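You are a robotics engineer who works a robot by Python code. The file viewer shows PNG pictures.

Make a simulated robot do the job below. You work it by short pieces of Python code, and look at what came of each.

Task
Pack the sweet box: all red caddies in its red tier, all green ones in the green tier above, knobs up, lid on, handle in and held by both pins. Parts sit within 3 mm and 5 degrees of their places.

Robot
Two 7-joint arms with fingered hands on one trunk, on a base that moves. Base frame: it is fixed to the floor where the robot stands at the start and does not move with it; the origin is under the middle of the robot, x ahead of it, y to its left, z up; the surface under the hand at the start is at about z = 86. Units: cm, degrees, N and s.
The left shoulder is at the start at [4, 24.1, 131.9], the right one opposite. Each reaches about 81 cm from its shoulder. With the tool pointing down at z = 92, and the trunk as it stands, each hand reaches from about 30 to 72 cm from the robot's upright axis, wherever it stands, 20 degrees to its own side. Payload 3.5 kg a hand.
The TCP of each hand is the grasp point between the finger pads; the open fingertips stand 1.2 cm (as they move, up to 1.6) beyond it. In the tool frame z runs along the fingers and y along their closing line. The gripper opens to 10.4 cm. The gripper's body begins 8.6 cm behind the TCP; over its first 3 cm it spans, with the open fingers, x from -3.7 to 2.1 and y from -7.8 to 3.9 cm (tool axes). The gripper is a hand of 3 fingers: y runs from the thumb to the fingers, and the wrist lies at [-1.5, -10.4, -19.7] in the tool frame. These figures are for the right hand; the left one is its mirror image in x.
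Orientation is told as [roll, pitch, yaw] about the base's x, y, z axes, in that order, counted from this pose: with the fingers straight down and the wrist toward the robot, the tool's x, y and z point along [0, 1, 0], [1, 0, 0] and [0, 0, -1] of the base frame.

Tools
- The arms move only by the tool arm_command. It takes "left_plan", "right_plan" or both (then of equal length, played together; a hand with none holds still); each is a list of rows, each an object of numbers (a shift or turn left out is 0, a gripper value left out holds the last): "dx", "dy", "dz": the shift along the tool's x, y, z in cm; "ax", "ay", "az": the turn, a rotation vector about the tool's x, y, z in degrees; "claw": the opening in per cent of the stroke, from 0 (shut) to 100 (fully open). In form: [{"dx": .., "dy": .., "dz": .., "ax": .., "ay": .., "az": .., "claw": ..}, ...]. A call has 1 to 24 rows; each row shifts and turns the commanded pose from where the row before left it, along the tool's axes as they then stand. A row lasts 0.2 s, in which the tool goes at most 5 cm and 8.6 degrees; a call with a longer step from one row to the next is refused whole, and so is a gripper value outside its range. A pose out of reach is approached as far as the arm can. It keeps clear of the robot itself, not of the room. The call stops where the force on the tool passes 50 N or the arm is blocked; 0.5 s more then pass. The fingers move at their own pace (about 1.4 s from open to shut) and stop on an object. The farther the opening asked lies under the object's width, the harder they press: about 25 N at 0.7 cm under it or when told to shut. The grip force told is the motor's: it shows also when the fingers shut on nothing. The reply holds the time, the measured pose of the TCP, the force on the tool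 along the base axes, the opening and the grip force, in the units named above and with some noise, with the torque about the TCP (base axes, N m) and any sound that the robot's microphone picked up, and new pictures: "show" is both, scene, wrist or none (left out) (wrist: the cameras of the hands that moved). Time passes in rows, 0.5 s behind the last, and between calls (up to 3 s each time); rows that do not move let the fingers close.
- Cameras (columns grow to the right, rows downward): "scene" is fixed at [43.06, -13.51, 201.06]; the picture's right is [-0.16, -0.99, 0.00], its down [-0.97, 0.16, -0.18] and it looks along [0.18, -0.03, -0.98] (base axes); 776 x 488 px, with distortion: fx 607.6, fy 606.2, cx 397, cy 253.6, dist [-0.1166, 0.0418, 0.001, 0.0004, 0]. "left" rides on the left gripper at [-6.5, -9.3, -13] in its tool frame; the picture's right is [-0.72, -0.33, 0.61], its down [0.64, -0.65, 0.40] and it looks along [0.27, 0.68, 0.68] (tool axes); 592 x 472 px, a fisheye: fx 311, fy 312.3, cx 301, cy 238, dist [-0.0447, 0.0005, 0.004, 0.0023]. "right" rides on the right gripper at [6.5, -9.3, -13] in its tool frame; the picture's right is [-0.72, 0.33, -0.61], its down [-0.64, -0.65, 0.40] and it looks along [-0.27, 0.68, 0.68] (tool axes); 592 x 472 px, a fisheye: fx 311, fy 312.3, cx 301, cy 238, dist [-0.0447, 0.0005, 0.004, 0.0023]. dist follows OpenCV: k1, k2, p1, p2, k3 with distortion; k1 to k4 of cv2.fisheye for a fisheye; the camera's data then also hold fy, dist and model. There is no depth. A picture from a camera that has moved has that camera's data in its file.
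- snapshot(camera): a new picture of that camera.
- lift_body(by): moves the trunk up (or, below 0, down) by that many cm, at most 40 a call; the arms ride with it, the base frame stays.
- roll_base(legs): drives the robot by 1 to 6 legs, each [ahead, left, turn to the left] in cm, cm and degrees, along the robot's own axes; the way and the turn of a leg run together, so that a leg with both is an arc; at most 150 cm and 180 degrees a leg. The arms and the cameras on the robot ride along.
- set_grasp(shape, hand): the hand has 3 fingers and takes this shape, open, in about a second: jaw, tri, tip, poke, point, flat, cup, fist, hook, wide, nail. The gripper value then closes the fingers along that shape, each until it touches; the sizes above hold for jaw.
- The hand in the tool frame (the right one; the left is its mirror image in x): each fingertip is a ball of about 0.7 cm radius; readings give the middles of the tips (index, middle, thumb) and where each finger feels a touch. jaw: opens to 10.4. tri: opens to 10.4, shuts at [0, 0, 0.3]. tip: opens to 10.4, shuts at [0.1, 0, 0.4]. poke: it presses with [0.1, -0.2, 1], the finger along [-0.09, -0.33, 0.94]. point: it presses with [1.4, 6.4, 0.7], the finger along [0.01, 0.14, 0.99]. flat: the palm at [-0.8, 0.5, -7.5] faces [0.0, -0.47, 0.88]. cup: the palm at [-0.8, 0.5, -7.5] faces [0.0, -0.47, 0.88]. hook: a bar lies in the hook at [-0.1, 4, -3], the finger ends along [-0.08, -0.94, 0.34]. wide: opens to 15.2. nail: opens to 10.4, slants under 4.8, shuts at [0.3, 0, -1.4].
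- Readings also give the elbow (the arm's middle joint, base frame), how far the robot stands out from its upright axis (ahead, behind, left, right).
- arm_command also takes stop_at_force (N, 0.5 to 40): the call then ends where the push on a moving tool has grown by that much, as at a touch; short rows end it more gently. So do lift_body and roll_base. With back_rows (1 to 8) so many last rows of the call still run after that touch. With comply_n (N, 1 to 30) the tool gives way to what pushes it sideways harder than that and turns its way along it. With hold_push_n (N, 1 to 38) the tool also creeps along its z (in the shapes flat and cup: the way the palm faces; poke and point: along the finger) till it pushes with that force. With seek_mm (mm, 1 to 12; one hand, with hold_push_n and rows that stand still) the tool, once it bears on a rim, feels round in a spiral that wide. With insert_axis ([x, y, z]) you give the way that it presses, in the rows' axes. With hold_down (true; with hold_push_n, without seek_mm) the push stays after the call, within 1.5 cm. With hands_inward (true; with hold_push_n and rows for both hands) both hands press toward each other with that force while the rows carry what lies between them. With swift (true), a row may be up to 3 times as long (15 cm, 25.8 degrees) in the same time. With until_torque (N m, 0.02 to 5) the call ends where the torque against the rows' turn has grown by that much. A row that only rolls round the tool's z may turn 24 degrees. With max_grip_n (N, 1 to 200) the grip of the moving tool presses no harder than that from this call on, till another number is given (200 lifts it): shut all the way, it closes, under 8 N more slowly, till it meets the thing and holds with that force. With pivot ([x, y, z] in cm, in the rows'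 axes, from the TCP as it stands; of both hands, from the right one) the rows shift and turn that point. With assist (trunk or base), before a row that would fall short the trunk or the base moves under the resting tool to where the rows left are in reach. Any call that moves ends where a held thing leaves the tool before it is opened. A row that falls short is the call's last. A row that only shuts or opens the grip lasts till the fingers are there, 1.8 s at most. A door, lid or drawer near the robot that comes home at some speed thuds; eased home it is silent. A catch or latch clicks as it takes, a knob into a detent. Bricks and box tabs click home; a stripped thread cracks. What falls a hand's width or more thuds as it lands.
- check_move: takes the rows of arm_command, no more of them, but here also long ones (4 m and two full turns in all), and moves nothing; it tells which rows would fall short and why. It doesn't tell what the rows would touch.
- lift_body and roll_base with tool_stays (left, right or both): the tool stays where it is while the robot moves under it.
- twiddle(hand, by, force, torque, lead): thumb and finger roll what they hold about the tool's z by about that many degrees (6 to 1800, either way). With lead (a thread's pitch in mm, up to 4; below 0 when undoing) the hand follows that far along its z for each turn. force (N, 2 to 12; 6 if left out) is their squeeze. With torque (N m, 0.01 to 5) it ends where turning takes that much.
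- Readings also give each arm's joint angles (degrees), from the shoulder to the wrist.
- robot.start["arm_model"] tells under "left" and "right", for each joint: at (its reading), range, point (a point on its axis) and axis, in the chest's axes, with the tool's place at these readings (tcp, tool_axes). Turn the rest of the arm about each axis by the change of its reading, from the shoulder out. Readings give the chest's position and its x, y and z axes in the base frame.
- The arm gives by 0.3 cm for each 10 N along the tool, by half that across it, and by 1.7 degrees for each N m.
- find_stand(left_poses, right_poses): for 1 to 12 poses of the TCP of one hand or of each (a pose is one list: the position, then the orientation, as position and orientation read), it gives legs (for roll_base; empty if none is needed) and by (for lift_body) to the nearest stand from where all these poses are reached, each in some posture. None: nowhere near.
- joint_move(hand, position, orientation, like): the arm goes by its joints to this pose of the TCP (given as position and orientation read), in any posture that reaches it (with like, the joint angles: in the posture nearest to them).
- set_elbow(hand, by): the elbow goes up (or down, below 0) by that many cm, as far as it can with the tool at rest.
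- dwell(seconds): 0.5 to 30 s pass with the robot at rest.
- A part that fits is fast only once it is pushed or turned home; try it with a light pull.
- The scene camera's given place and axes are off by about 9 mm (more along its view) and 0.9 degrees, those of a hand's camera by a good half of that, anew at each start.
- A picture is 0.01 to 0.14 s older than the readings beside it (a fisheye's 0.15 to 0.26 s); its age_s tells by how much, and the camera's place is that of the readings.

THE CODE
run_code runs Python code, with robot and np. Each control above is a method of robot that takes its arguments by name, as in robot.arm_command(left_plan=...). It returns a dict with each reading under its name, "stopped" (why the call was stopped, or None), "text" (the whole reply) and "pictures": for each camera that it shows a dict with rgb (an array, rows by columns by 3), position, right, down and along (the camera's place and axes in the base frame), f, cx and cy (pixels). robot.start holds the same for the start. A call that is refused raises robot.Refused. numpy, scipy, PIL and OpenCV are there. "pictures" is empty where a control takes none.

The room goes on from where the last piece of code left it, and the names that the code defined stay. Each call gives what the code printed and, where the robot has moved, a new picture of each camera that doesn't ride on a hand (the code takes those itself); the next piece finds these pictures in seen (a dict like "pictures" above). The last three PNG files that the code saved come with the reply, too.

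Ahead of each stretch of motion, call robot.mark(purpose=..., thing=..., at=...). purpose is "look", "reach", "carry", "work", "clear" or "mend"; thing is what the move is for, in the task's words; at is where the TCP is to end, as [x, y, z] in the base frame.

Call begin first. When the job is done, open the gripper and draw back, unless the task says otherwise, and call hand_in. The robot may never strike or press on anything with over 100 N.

Request:
begin()

```text
The code runs in /workdir/runs/start0.
clock: 0.0
left_position: [46.94, -6.06, 122.18]
left_orientation: [0.1, -0.1, 0.1]
left_force: [-0.6, -0.6, 0.1]
left_ft_torque: [-0.02, -0.01, -0.06]
left_opening: 10.36
left_grip_force: 0.1
left_shape: jaw
left_fingertips: [[-0.62, 5.81, 0.27], [1.08, 5.92, 0.52], [0.01, -5.93, 0.21]]
left_joint angles: [101.0, 3.1, -79.7, 92.2, -119.1, 98.6, -95.7]
left_elbow: [33.84, 22.71, 136.81]
right_position: [34.95, -44.66, 115.62]
right_orientation: [0.1, -0.1, -0.1]
right_force: [-0.1, -0.4, -0.9]
right_ft_torque: [0.0, -0.04, -0.01]
right_opening: 10.35
right_grip_force: 0.0
right_shape: jaw
right_fingertips: [[0.54, 5.83, 0.24], [-1.14, 5.98, 0.4], [0.02, -5.88, 0.23]]
right_joint angles: [3.1, 146.7, -39.0, 128.6, 34.9, 3.9, 95.8]
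right_elbow: [6.1, -42.28, 155.93]
trunk travel left (down, up): [-41.4, 34.0]
robot x, y, heading: [-0.1, -0.09, 0.0]
stands out: [54.5, 24.0, 30.0, 51.2]
chest position: [2.05, -0.01, 131.89]
chest axes: [[0.9985, 0.0, -0.0545], [0.0, 1.0, 0.0], [0.0545, 0.0, 0.9985]]
at 0 s; pictures: scene
```

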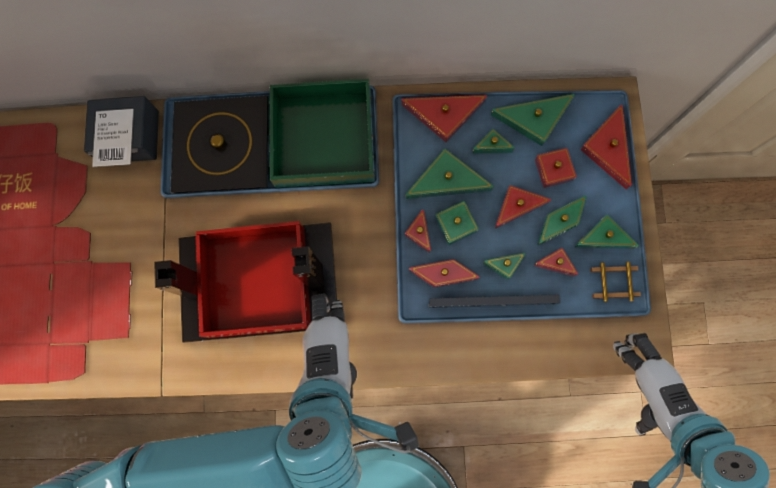

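```python
import cv2, numpy as np
from PIL import Image
print(robot.start.keys())
for k,v in robot.start.items():
    if k not in('pictures','text'): print(k, v)
for k,p in robot.start['pictures'].items():
    print(k,{a:b for a,b in p.items() if a!='rgb'})
s=robot.snapshot(camera='scene')
print(s.keys()); print(s['text'])
sc=s['pictures']['scene']
im=sc['rgb']
Image.fromarray(im).save('scene0.png')
def crop(im,x0,y0,x1,y1,k,name):
    c=cv2.resize(im[y0:y1,x0:x1],None,fx=k,fy=k,interpolation=cv2.INTER_CUBIC)
    Image.fromarray(c).save(name)
crop(im,385,80,665,330,5,'a.png')
crop(im,140,70,390,350,5,'b.png')
```

```text
dict_keys(['stopped', 'text', 'clock', 'left_position', 'left_orientation', 'left_force', 'left_ft_torque', 'left_opening', 'left_grip_force', 'left_shape', 'left_fingertips', 'left_joint angles', 'left_elbow', 'right_position', 'right_orientation', 'right_force', 'right_ft_torque', 'right_opening', 'right_grip_force', 'right_shape', 'right_fingertips', 'right_joint angles', 'right_elbow', 'trunk travel left (down, up)', 'robot x, y, heading', 'stands out', 'chest position', 'chest axes', 'pictures', 'arm_model'])
stopped None
clock 0.0
left_position [46.94, -6.06, 122.18]
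left_orientation [0.1, -0.1, 0.1]
left_force [-0.6, -0.6, 0.1]
left_ft_torque [-0.02, -0.01, -0.06]
left_opening 10.36
left_grip_force 0.1
left_shape jaw
left_fingertips [[-0.62, 5.81, 0.27], [1.08, 5.92, 0.52], [0.01, -5.93, 0.21]]
left_joint angles [101.0, 3.1, -79.7, 92.2, -119.1, 98.6, -95.7]
left_elbow [33.84, 22.71, 136.81]
right_position [34.95, -44.66, 115.62]
right_orientation [0.1, -0.1, -0.1]
right_force [-0.1, -0.4, -0.9]
right_ft_torque [0.0, -0.04, -0.01]
right_opening 10.35
right_grip_force 0.0
right_shape jaw
right_fingertips [[0.54, 5.83, 0.24], [-1.14, 5.98, 0.4], [0.02, -5.88, 0.23]]
right_joint angles [3.1, 146.7, -39.0, 128.6, 34.9, 3.9, 95.8]
right_elbow [6.1, -42.28, 155.93]
trunk travel left (down, up) [-41.4, 34.0]
robot x, y, heading [-0.1, -0.09, 0.0]
stands out [54.5, 24.0, 30.0, 51.2]
chest position [2.05, -0.01, 131.89]
chest axes [[0.9985, 0.0, -0.0545], [0.0, 1.0, 0.0], [0.0545, 0.0, 0.9985]]
arm_model {'left': {'at': [101.04, 3.08, -79.72, 92.21, -119.07, 98.57, -95.72], 'range': [[-66.0, 170.0], [-23.0, 147.0], [-147.0, 147.0], [2.0, 144.0], [-164.0, 164.0], [-115.0, 115.0], [-172.0, 172.0]], 'point': [[2.0, 17.35, 0.0], [2.0, 24.05, 0.0], [10.87, 24.54, 1.73], [31.61, 22.85, 6.3], [34.25, 14.13, 8.45], [33.87, -4.5, 11.81], [37.41, -4.5, 7.61]], 'axis': [[0.0, -1.0, 0.0], [-0.1914, 0.0, 0.9815], [-0.9801, -0.0537, -0.1911], [0.1978, -0.1781, -0.9639], [0.02, 0.9839, -0.1777], [0.7605, 0.1004, 0.6415], [-0.6447, -0.0002, 0.7644]], 'slides': [False, False, False, False, False, False, False], 'tcp': [45.38, -6.0, -7.31], 'tool_axes': [[-0.0007, 1.0, -0.0002], [0.9985, 0.0007, 0.0549], [0.0549, -0.0002, -0.9985]]}, 'right': {'at': [3.06, 146.68, -38.96, 128.62, 34.89, 3.87, 95.77], 'range': [[-66.0, 170.0], [-23.0, 147.0], [-147.0, 147.0],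 [2.0, 144.0], [-164.0, 164.0], [-115.0, 115.0], [-172.0, 172.0]], 'point': [[2.0, -17.35, 0.0], [2.0, -24.05, 0.0], [1.6, -29.02, 7.55], [2.94, -42.13, 24.29], [10.05, -44.91, 18.87], [22.33, -46.19, 4.52], [25.88, -46.19, 0.32]], 'axis': [[0.0, -1.0, 0.0], [-0.9986, 0.0, -0.0533], [-0.0445, -0.5494, 0.8344], [0.6051, 0.6498, 0.4601], [0.6488, -0.0675, -0.7579], [0.7602, 0.0999, 0.6419], [0.6452, -0.0004, -0.764]], 'slides': [False, False, False, False, False, False, False], 'tcp': [33.85, -44.68, -14.59], 'tool_axes': [[0.0007, 1.0, 0.0001], [0.9985, -0.0007, 0.0555], [0.0555, 0.0001, -0.9985]]}}
scene {'position': array([ 43.06, -13.51, 201.06]), 'right': array([-0.162 , -0.9868,  0.    ]), 'down': array([-0.9699,  0.1592, -0.1842]), 'along': array([ 0.1818, -0.0298, -0.9829]), 'f': 607.6, 'cx': 397.0, 'cy': 253.6, 'fy': 606.2, 'dist': array([-0.1166,  0.0418,  0.001 ,  0.0004,  0.    ]), 'model': 'radial', 'age_s': 0.045}
right {'position': array([ 25.65, -38.12, 128.6 ]), 'right': array([ 0.3251, -0.7203,  0.6128]), 'down': array([-0.6527, -0.6397, -0.4057]), 'along': array([ 0.6843, -0.2681, -0.6782]), 'f': 311.0, 'cx': 301.0, 'cy': 238.0, 'fy': 312.3, 'dist': array([-0.0447,  0.0005,  0.004 ,  0.0023]), 'model': 'fisheye', 'age_s': 0.235}
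left {'position': array([ 37.72, -12.41, 135.2 ]), 'right': array([-0.3243, -0.7193, -0.6144]), 'down': array([-0.6528,  0.6402, -0.4048]), 'along': array([ 0.6845,  0.2699, -0.6772]), 'f': 311.0, 'cx': 301.0, 'cy': 238.0, 'fy': 312.3, 'dist': array([-0.0447,  0.0005,  0.004 ,  0.0023]), 'model': 'fisheye', 'age_s': 0.197}
dict_keys(['stopped', 'text', 'taken', 'pictures'])
taken
at 0 s; pictures: scene0.png, a.png, b.png
```

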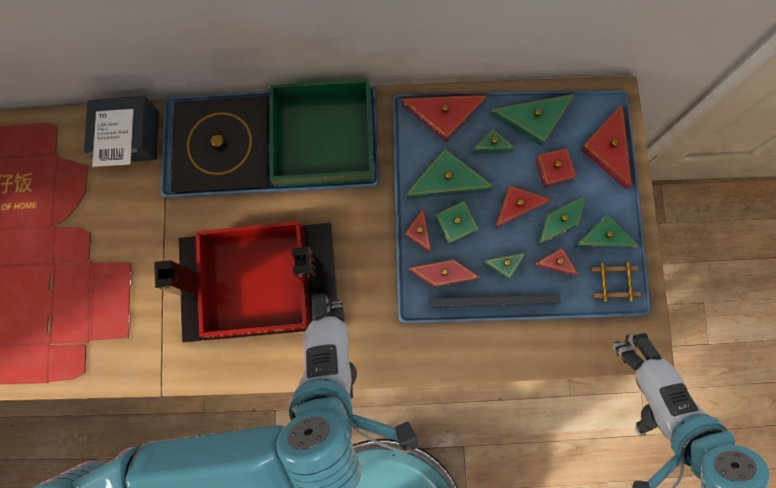

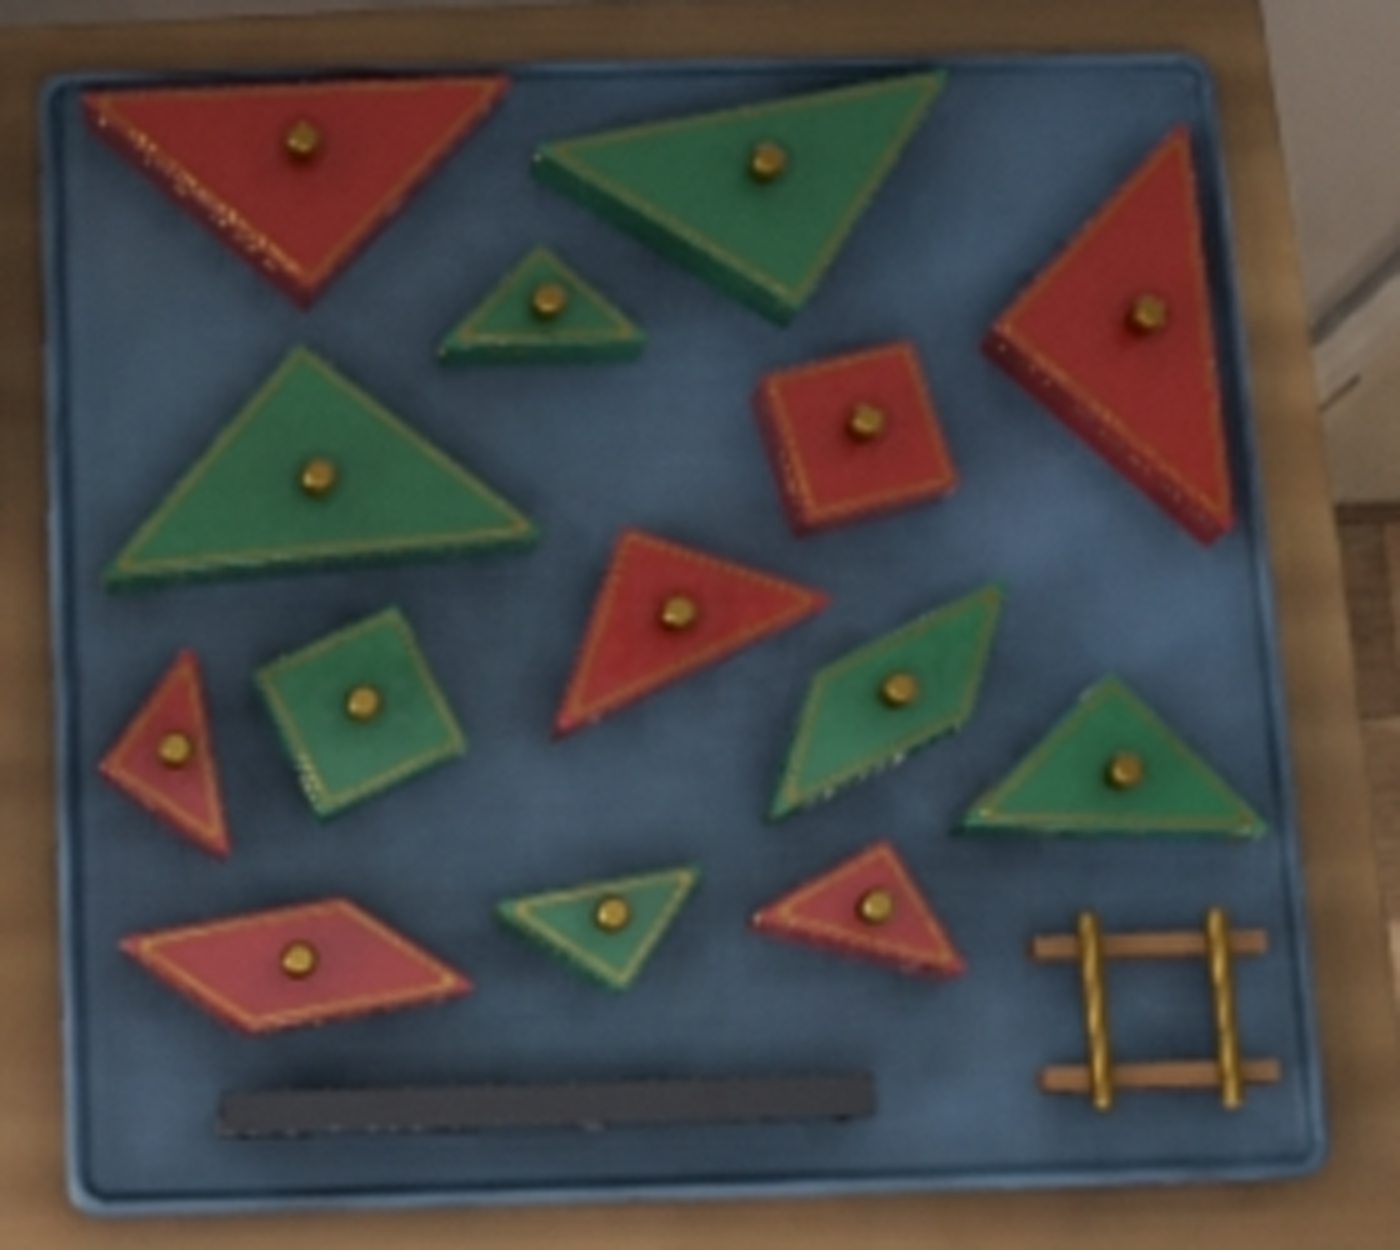

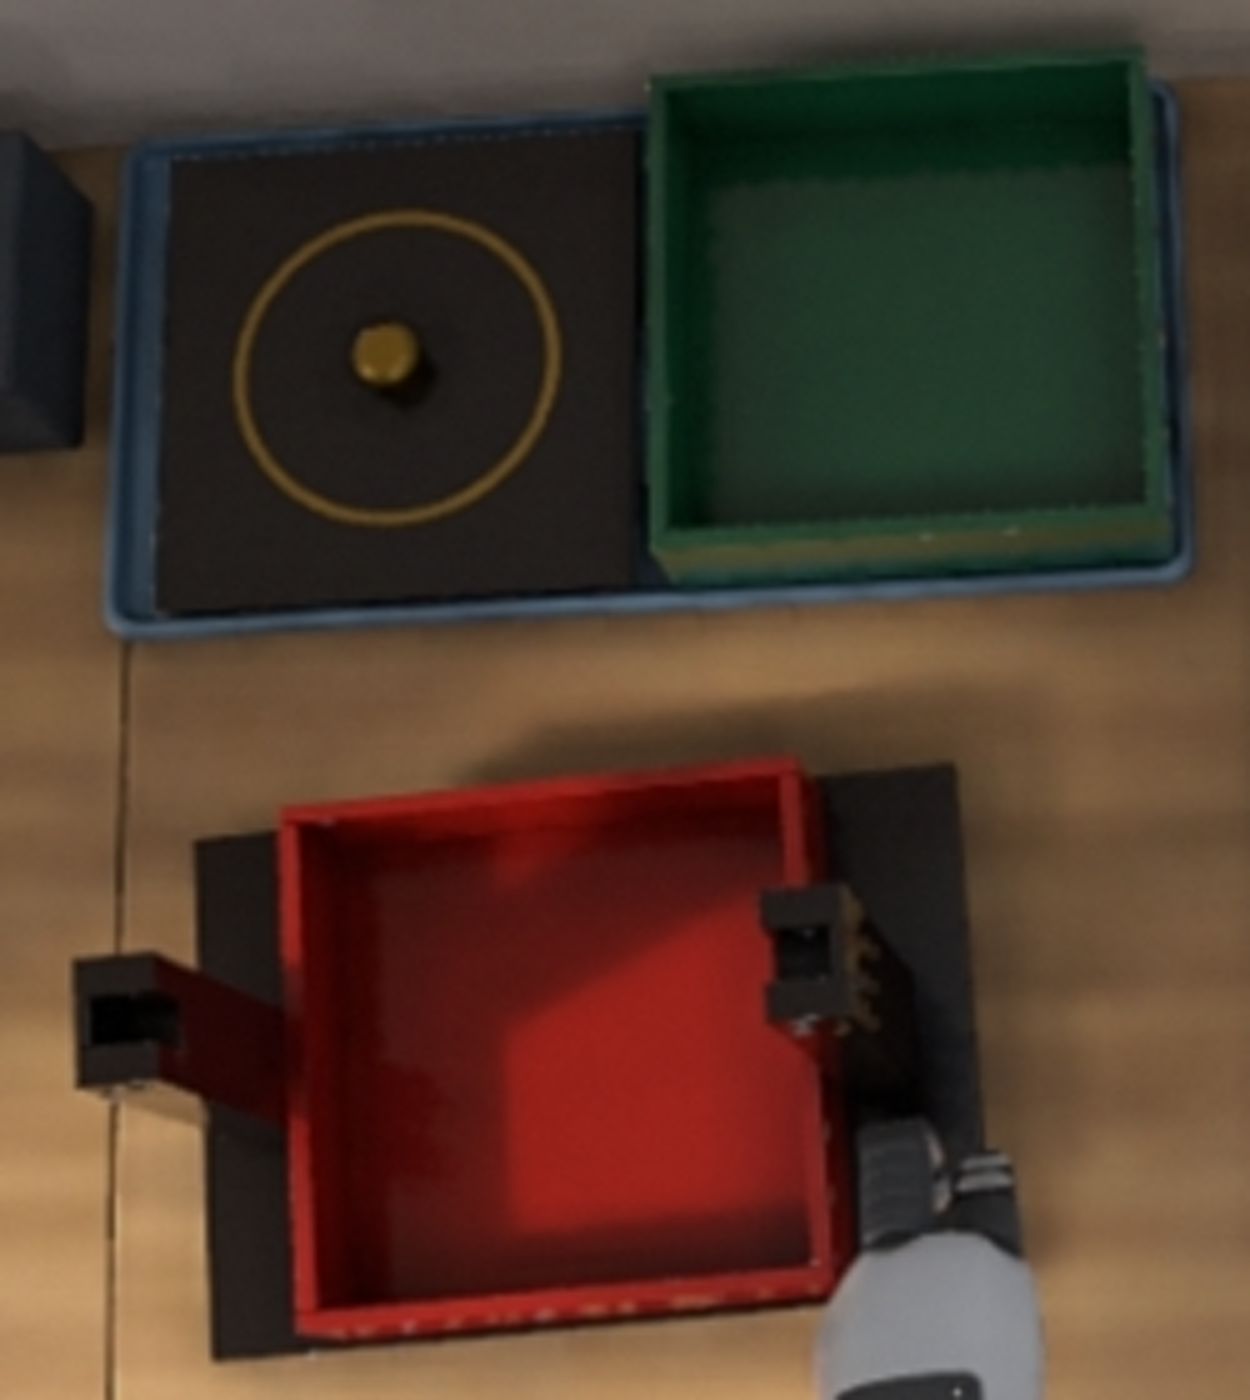

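```python
def snap(cam):
    return robot.snapshot(camera=cam)['pictures'][cam]
L0=snap('left'); R0=snap('right')
crop(L0['rgb'],0,0,592,472,2.5,'a.png'); crop(R0['rgb'],0,0,592,472,2.5,'b.png')
import os,time
print(os.cpu_count())
print([m for m in dir(robot) if not m.startswith('_')])
```

```text
2
['Refused', 'start']
at 0 s; pictures: a.png, b.png
```

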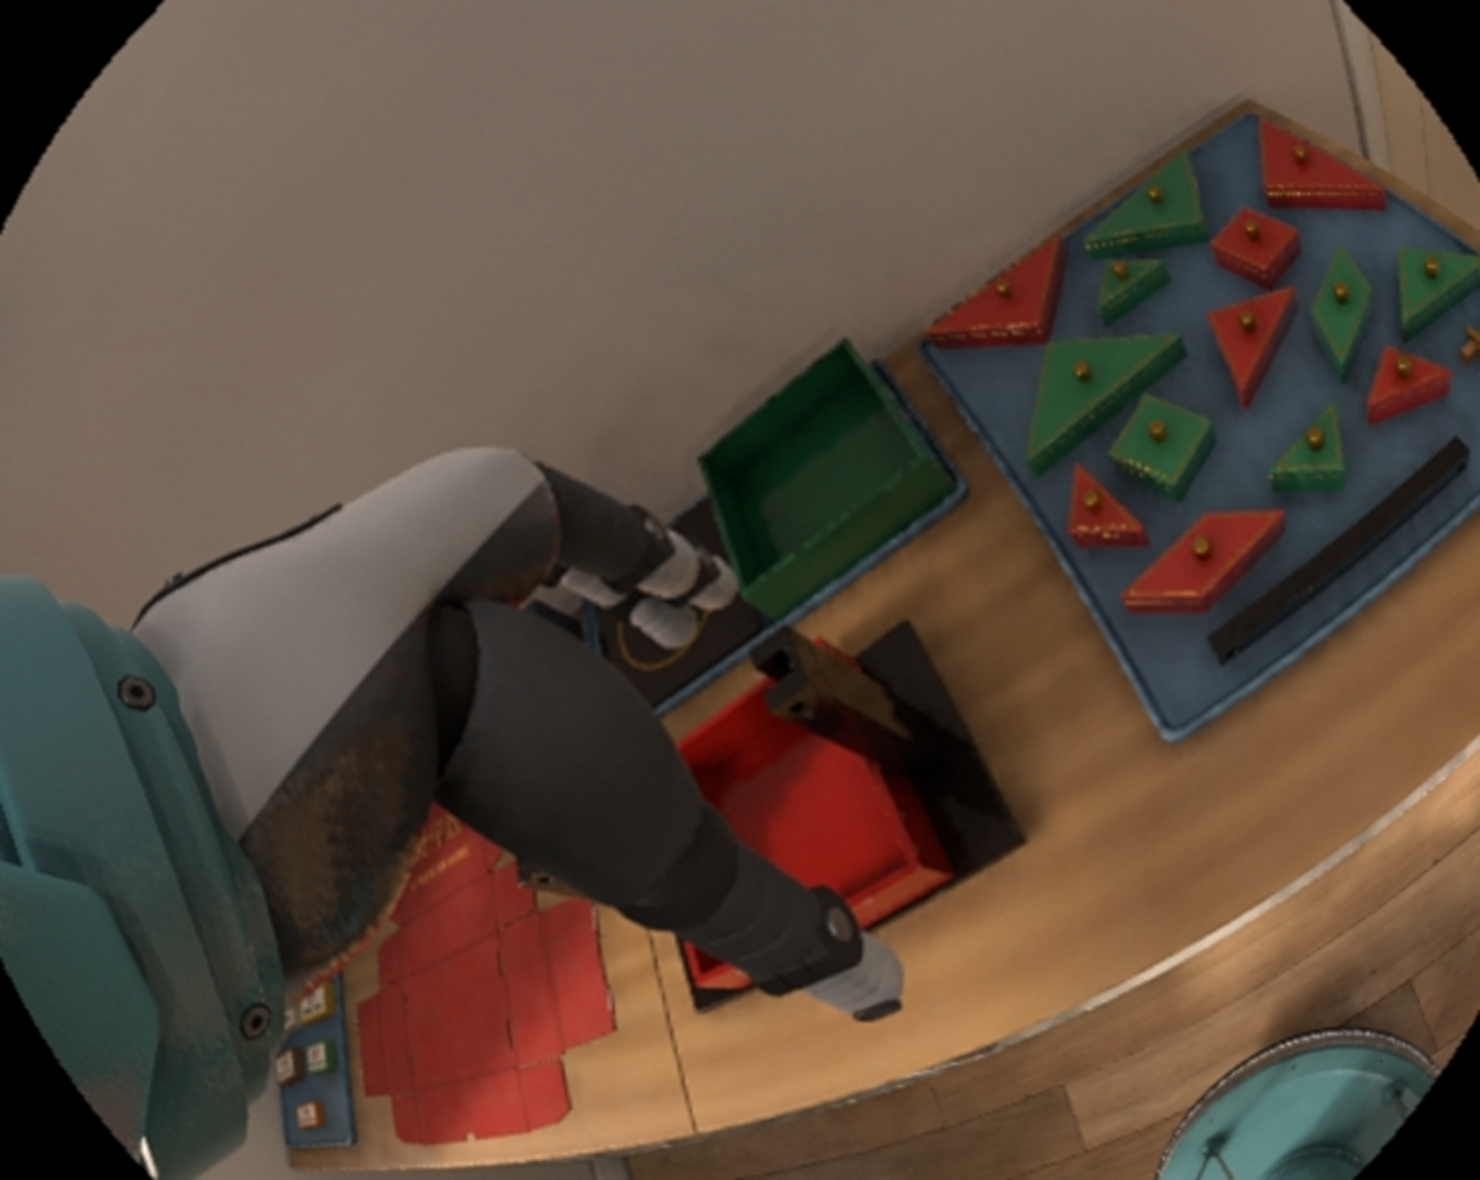

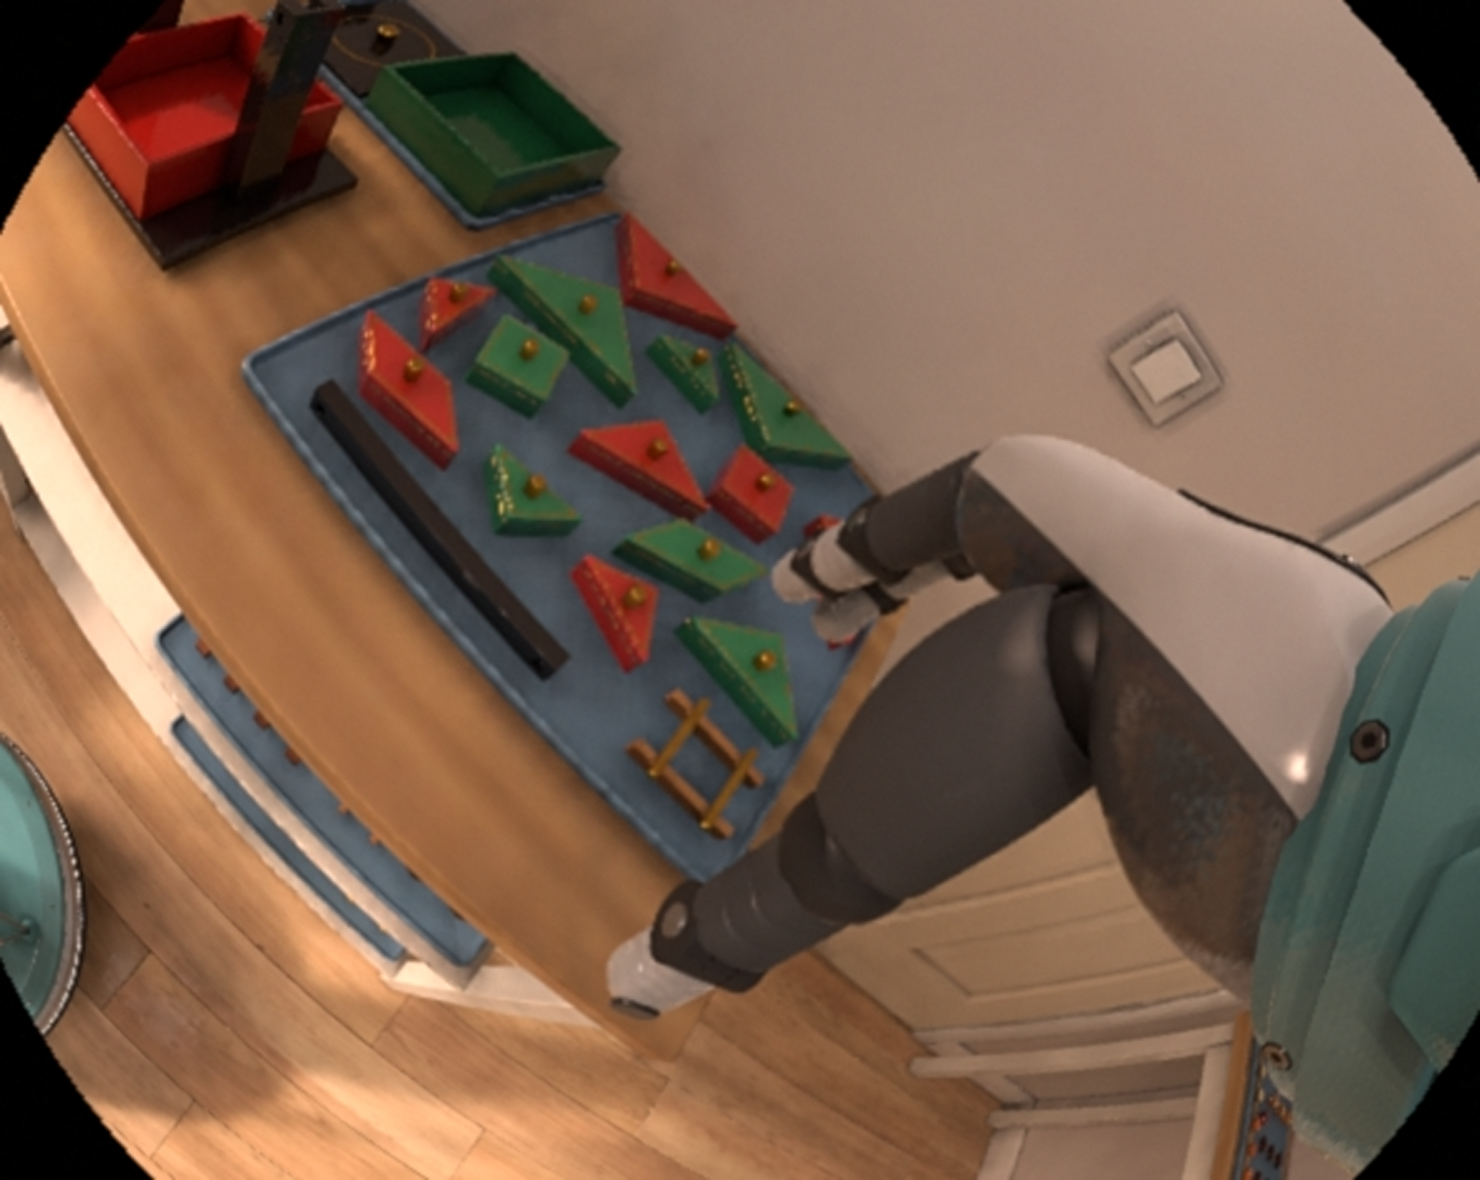

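```python
lib = r'''
import cv2, numpy as np, pickle
from PIL import Image
from scipy.spatial.transform import Rotation as Rot
from scipy.optimize import least_squares
np.set_printoptions(precision=2,suppress=True,linewidth=160)
R0T=np.array([[0,1,0],[1,0,0],[0,0,-1.]]).T
def ori2R(o): return Rot.from_euler('xyz',o,degrees=True).as_matrix()@R0T
def R2ori(R): return Rot.from_matrix(R@R0T.T).as_euler('xyz',degrees=True)
def rv(v): return Rot.from_rotvec(np.radians(v)).as_matrix()
def Rz(a): return rv([0,0,a])
def camR(p):
    M=np.array([p['right'],p['down'],p['along']],float).T
    u,_,vt=np.linalg.svd(M); return u@vt
class Cam:
    def __init__(s,p,d=None):
        s.p=p; s.R=camR(p); s.t=np.array(p['position'],float)
        if d is not None:
            s.t=s.t+s.R@np.asarray(d[:3]); s.R=s.R@rv(d[3:6])
        s.fx=p['f'];s.fy=p['fy'];s.cx=p['cx'];s.cy=p['cy'];s.k=np.array(p['dist']);s.fish=p['model']=='fisheye'
    def proj(s,X):
        X=np.asarray(X,float); c=(X-s.t)@s.R
        x,y,z=c[...,0],c[...,1],c[...,2]; k=s.k
        if s.fish:
            r=np.hypot(x,y)+1e-12; th=np.arctan2(r,z); t2=th*th
            td=th*(1+t2*(k[0]+t2*(k[1]+t2*(k[2]+t2*k[3]))))
            a,b=x/r*td,y/r*td
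        else:
            x=x/z;y=y/z;r2=x*x+y*y;f=1+r2*(k[0]+r2*(k[1]+r2*k[4]))
            a=x*f+2*k[2]*x*y+k[3]*(r2+2*x*x); b=y*f+k[2]*(r2+2*y*y)+2*k[3]*x*y
        return np.stack([a*s.fx+s.cx,b*s.fy+s.cy],-1)
    def ray(s,uv):
        uv=np.asarray(uv,float); a=(uv[...,0]-s.cx)/s.fx; b=(uv[...,1]-s.cy)/s.fy; k=s.k
        if s.fish:
            td=np.hypot(a,b)+1e-12; th=td.copy()
            for i in range(12):
                t2=th*th; th=td/(1+t2*(k[0]+t2*(k[1]+t2*(k[2]+t2*k[3]))))
            d=np.stack([a/td*np.sin(th),b/td*np.sin(th),np.cos(th)],-1)
        else:
            x,y=a.copy(),b.copy()
            for i in range(20):
                r2=x*x+y*y;f=1+r2*(k[0]+r2*(k[1]+r2*k[4]))
                x,y=(a-2*k[2]*x*y-k[3]*(r2+2*x*x))/f,(b-k[2]*(r2+2*y*y)-2*k[3]*x*y)/f
            d=np.stack([x,y,np.ones_like(x)],-1); d/=np.linalg.norm(d,axis=-1,keepdims=True)
        return d@s.R.T
    def onz(s,uv,z):
        d=s.ray(uv); l=(z-s.t[2])/d[...,2]; return s.t+d*l[...,None]
def tri(cams,uvs):
    A=np.zeros((3,3));b=np.zeros(3)
    for c,u in zip(cams,uvs):
        d=c.ray(np.array(u,float)); P=np.eye(3)-np.outer(d,d); A+=P; b+=P@c.t
    return np.linalg.solve(A,b)
def u8(im): return np.clip(im,0,255).astype(np.uint8)
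def save(im,name): Image.fromarray(u8(im)).save(name)
def zoom(im,x0,y0,x1,y1,k,gain=1.0,gam=1.0,grid=0):
    c=cv2.resize(np.asarray(im[y0:y1,x0:x1],np.float32),None,fx=k,fy=k,interpolation=cv2.INTER_CUBIC)
    c=u8(255*np.clip(c*gain/255,0,1)**gam).copy()
    if grid:
        for x in range((x0//grid+1)*grid,x1,grid):
            X=int((x-x0+.5)*k); cv2.line(c,(X,0),(X,8),(255,255,0),1); cv2.putText(c,str(x),(X-12,20),0,.4,(255,255,0),1)
        for y in range((y0//grid+1)*grid,y1,grid):
            Y=int((y-y0+.5)*k); cv2.line(c,(0,Y),(8,Y),(255,255,0),1); cv2.putText(c,str(y),(10,Y+4),0,.4,(255,255,0),1)
    return c
def unz(pts,x0,y0,k): return (np.array(pts,float)+.5)/k-.5+[x0,y0]
def plane_view(cam,im,o,e1,e2,a0,a1,b0,b1,res,gain=1.,gam=1.):
    a=np.arange(a0,a1,1/res); b=np.arange(b0,b1,1/res); A,B=np.meshgrid(a,b)
    X=np.asarray(o,float)+A[...,None]*np.asarray(e1,float)+B[...,None]*np.asarray(e2,float)
    uv=cam.proj(X).astype(np.float32)
    c=cv2.remap(np.asarray(im,np.float32),uv[...,0],uv[...,1],cv2.INTER_CUBIC)
    return u8(255*np.clip(c*gain/255,0,1)**gam).copy()
def ortho(cam,im,z,x0,x1,y0,y1,res,gain=1.,gam=1.,ticks=True):
    # x up, y left
    c=plane_view(cam,im,[x1,y1,z],[0,-1,0],[-1,0,0],0,y1-y0,0,x1-x0,res,gain,gam)
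    if ticks:
        st=2 if res<40 else 1
        for x in range(int(np.ceil(x0)),int(x1)+1):
            if x%st==0:
                Y=int((x1-x)*res); cv2.line(c,(0,Y),(8,Y),(255,255,0),1); cv2.putText(c,str(x),(10,Y+4),0,.4,(255,255,0),1)
        for y in range(int(np.ceil(y0)),int(y1)+1):
            if y%st==0:
                X=int((y1-y)*res); cv2.line(c,(X,0),(X,8),(255,255,0),1); cv2.putText(c,str(y),(X-10,20),0,.4,(255,255,0),1)
    return c
'''
open('lib.py','w').write(lib); exec(lib)
def avgsnap(cam,n=6):
    ps=[snap(cam) for i in range(n)]
    p=dict(ps[0]); p['rgb']=np.mean([q['rgb'].astype(np.float32) for q in ps],0).astype(np.float32)
    for k in('position','right','down','along'): p[k]=np.mean([q[k] for q in ps],0)
    p['sd']=np.std([q['position'] for q in ps],0); p['sda']=np.std([q['along'] for q in ps],0)
    p['nsd']=np.std([q['rgb'].astype(np.float32) for q in ps],0).mean()
    return p
t=time.time()
S0=avgsnap('scene',12); L0=avgsnap('left',12); R0=avgsnap('right',12)
print(time.time()-t)
for p in(S0,L0,R0): print(p['position'],p['sd'],p['sda']*57.3,p['nsd'])
save(zoom(L0['rgb'],360,30,592,310,5,1.2,.9,20),'a.png')
save(zoom(R0['rgb'],90,70,370,360,5,1.2,.9,20),'b.png')
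save(zoom(S0['rgb'],385,80,665,330,5,1.2,.9,20),'c.png')
```

```text
13.778763771057129
[ 43.06 -13.51 201.06] [0. 0. 0.] [0. 0. 0.] 0.716355
[ 37.72 -12.41 135.2 ] [0. 0. 0.] [0. 0. 0.] 2.8937879
[ 25.65 -38.12 128.6 ] [0. 0. 0.] [0. 0. 0.] 4.4953732
at 0 s; pictures: a.png, b.png, c.png
```

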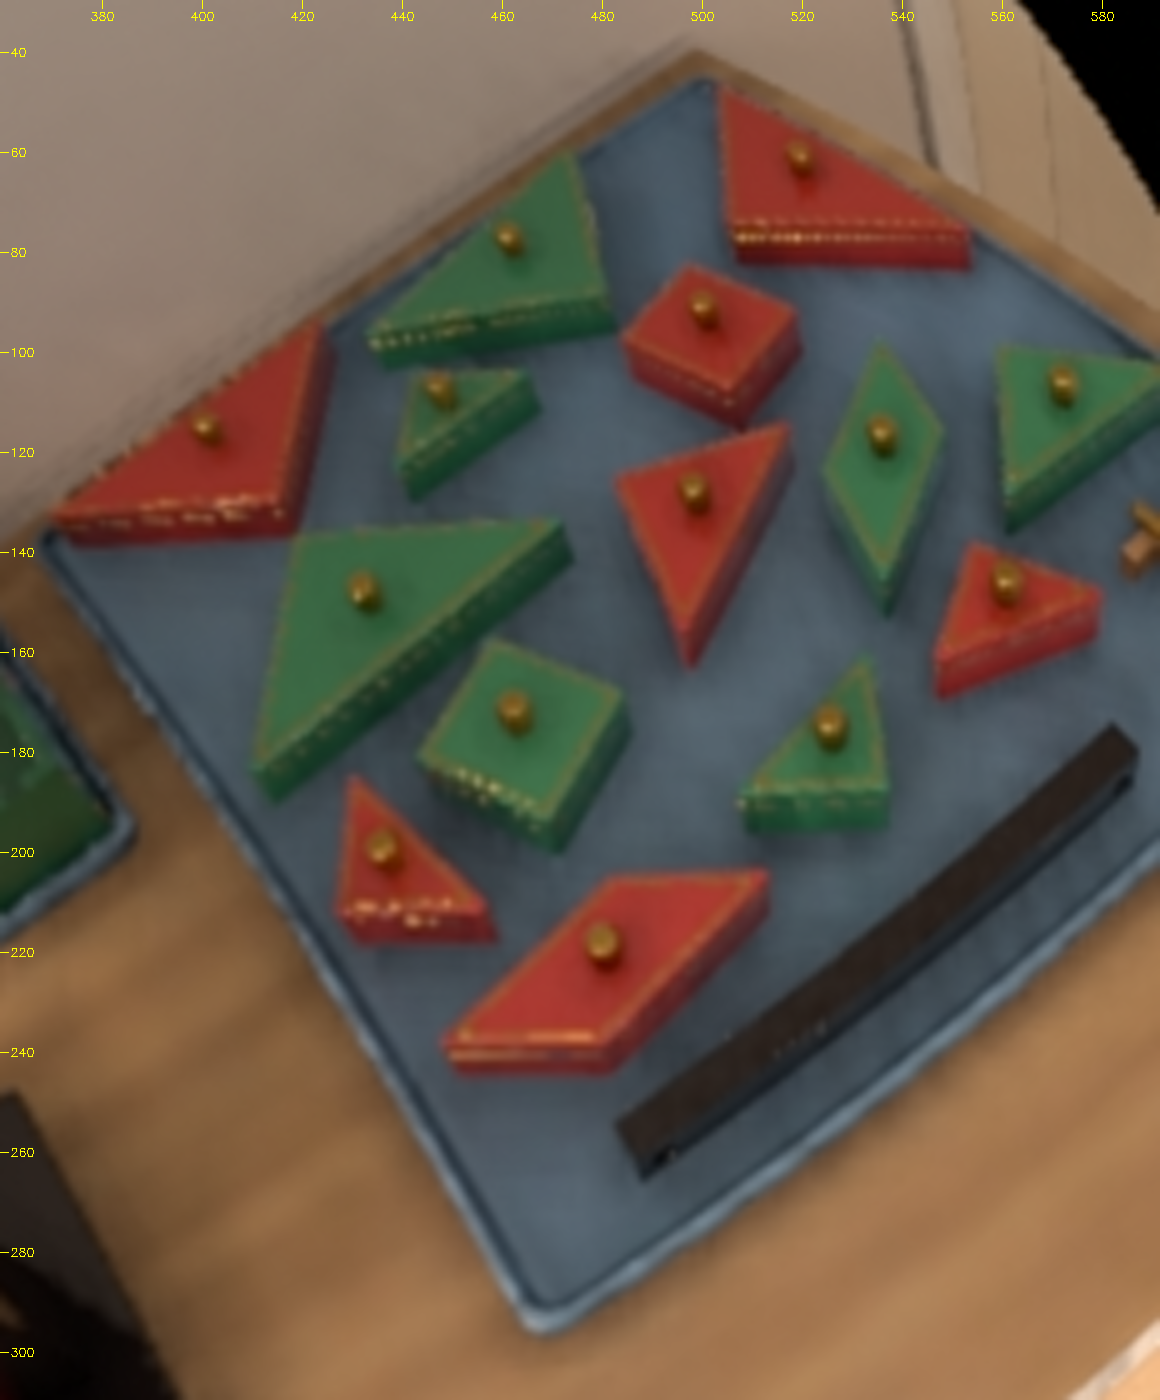

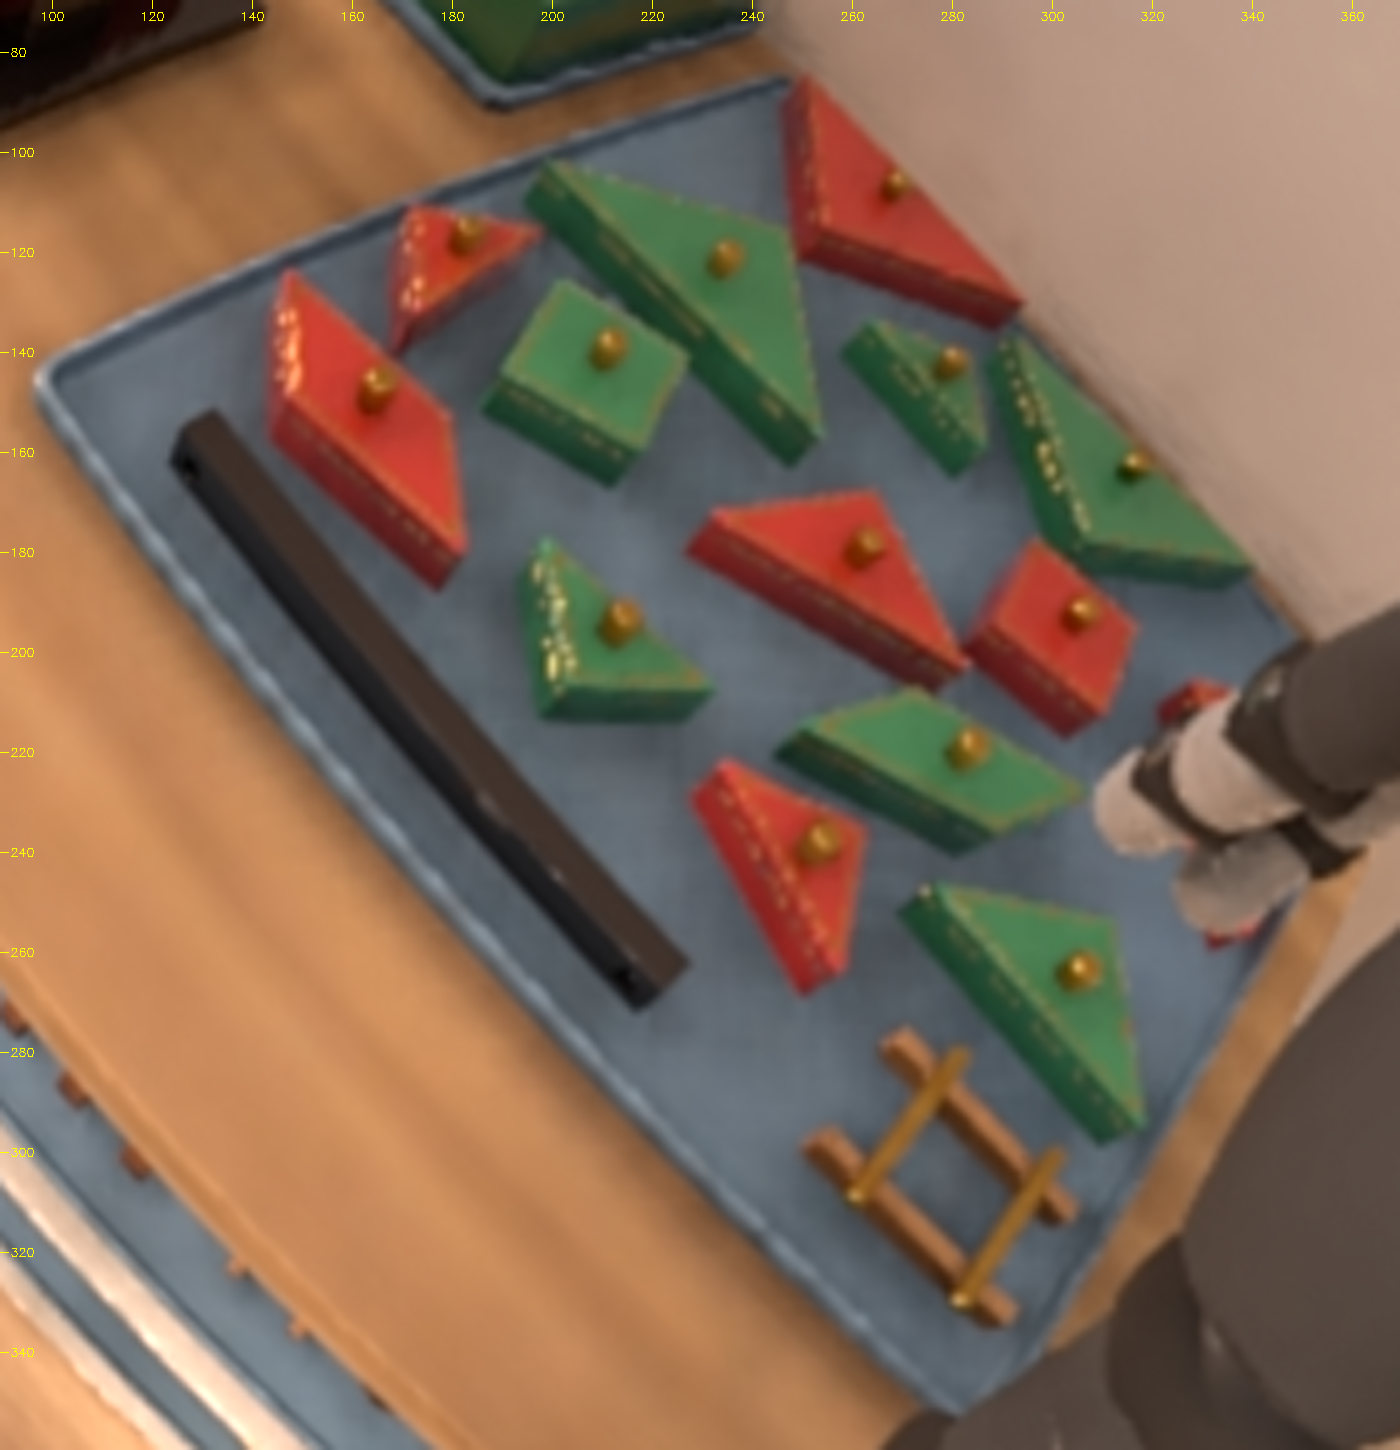

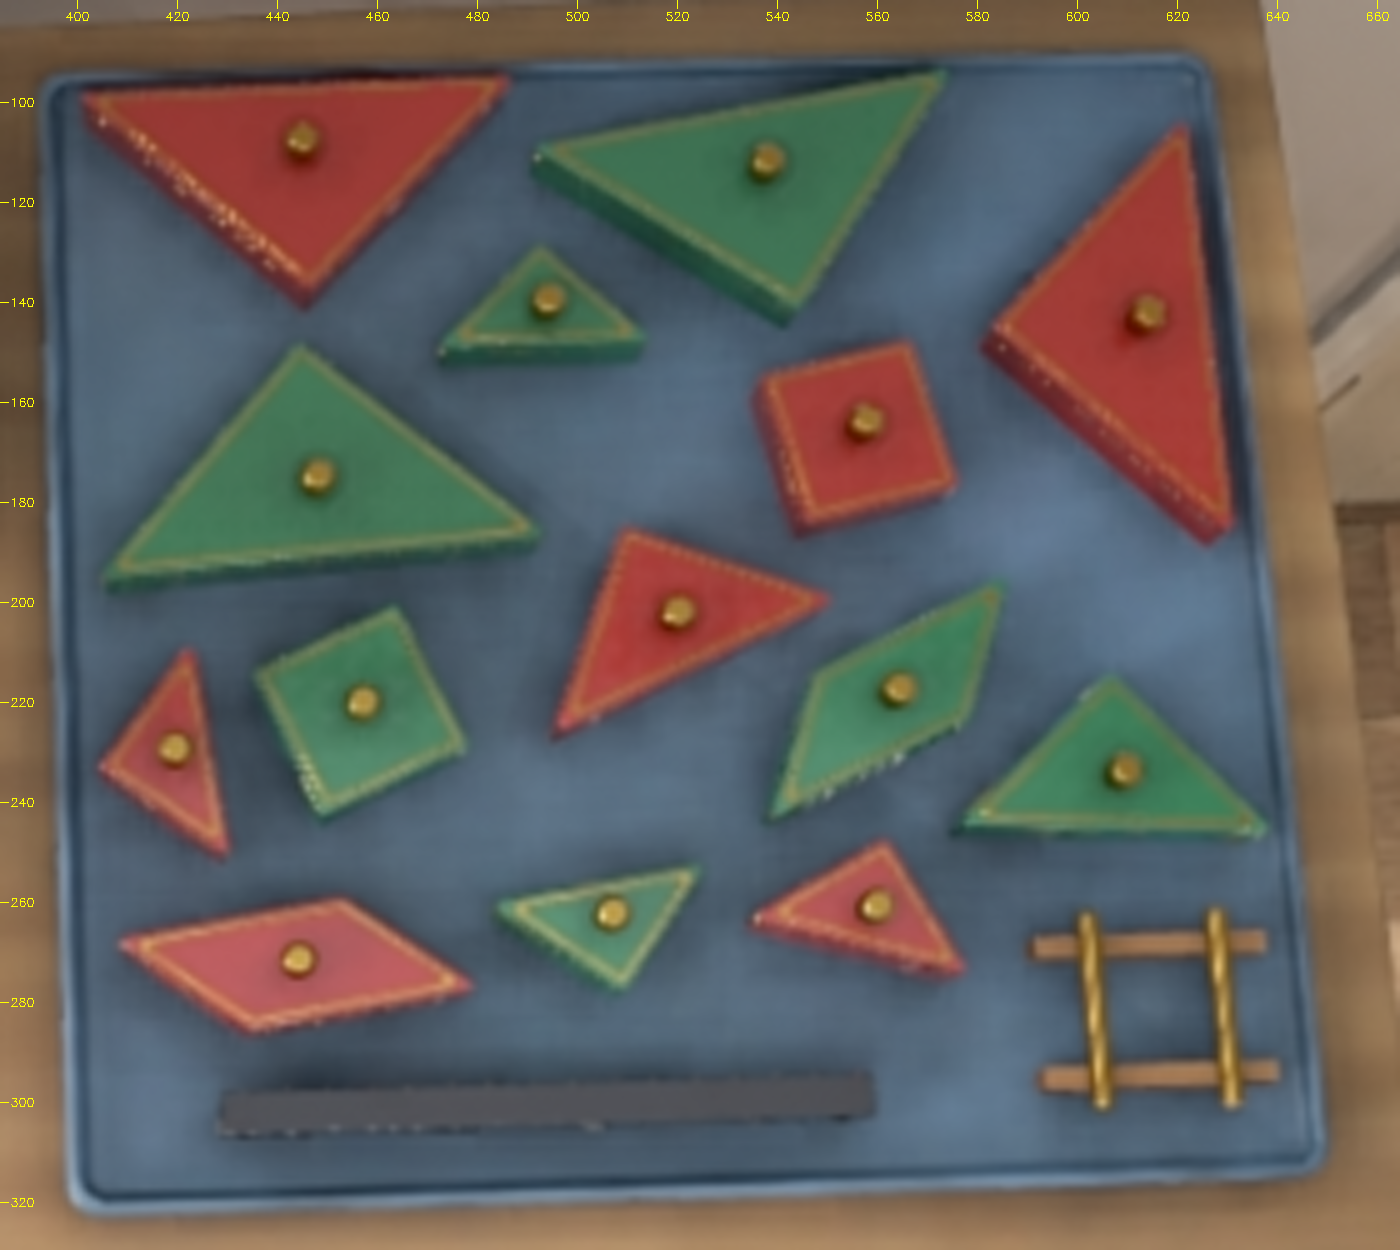

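```python
names='RL1 GL1 RL2 GS1 RSq GL2 RM GSq GP RS1 GM RP GS2 RS2'.split()
kS=dict(zip(names,unz([(301,139),(767,160),(1148,313),(548,298),(866,421),(317,476),(678,611),(362,702),(899,688),(174,748),(1125,770),(297,959),(612,913),(876,905)],385,80,5)))
kL=dict(zip(names,unz([(205,428),(508,238),(800,157),(438,388),(703,308),(364,592),(694,492),(514,712),(882,436),(384,851),(1063,385),(602,944),(829,726),(1006,583)],360,30,5)))
kR=dict(zip([n for n in names if n!='RL2'],unz([(896,185),(1133,465),(950,363),(1080,613),(725,259),(865,547),(608,348),(967,747),(467,235),(1078,971),(376,387),(620,622),(818,845)],90,70,5)))
def res(x):
    cs=[Cam(S0,x[0:6]),Cam(L0,x[6:12]),Cam(R0,x[12:18])]
    r=[x[0:3]/.55,x[3:6]/.55,x[6:9]/.3,x[9:12]/.3,x[12:15]/.3,x[15:18]/.3]
    P=x[19:].reshape(-1,2)
    for c,k in zip(cs,(kS,kL,kR)):
        for i,n in enumerate(names):
            if n in k: r.append((c.proj([*P[i],x[18]])-k[n])/.3)
    return np.concatenate(r)
x0=np.r_[np.zeros(18),90,np.array([Cam(S0).onz(kS[n],90)[:2] for n in names]).ravel()]
o=least_squares(res,x0); x=o.x
print(x[:18].reshape(3,6),x[18],np.sqrt(np.mean(o.fun[18:]**2))*.3)
for n,p in zip(names,x[19:].reshape(-1,2)): print(n,p)
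dS,dL,dR=x[0:6],x[6:12],x[12:18]
cS,cL,cR=Cam(S0,dS),Cam(L0,dL),Cam(R0,dR)
save(ortho(cS,S0['rgb'],88.5,36,96,-62,32,16,1.3,.9),'a.png')
save(zoom(L0['rgb'],190,120,430,420,5,1.5,.7,20),'b.png')
save(zoom(R0['rgb'],10,0,260,120,6,1.5,.7,20),'c.png')
```

```text
[[-0.18 -0.39 -0.05  0.36 -0.53  0.43]
 [ 0.15 -0.14 -0.09  0.1   0.32  0.07]
 [-0.2  -0.03 -0.08  0.23  0.1  -0.48]] 88.4418797575013 0.14124212841307526
RL1 [ 93.  -30.3]
GL1 [ 89.07 -48.51]
RL2 [ 80.22 -62.29]
GS1 [ 84.69 -38.61]
RSq [ 77.64 -49.98]
GL2 [ 78.94 -28.27]
RM [ 71.26 -41.02]
GSq [ 69.75 -28.29]
GP [ 66.81 -48.8 ]
RS1 [ 69.17 -20.89]
GM [ 62.12 -56.82]
RP [ 60.41 -24.03]
GS2 [ 60.08 -36.09]
RS2 [ 58.6  -46.09]
at 0 s; pictures: a.png, b.png, c.png
```

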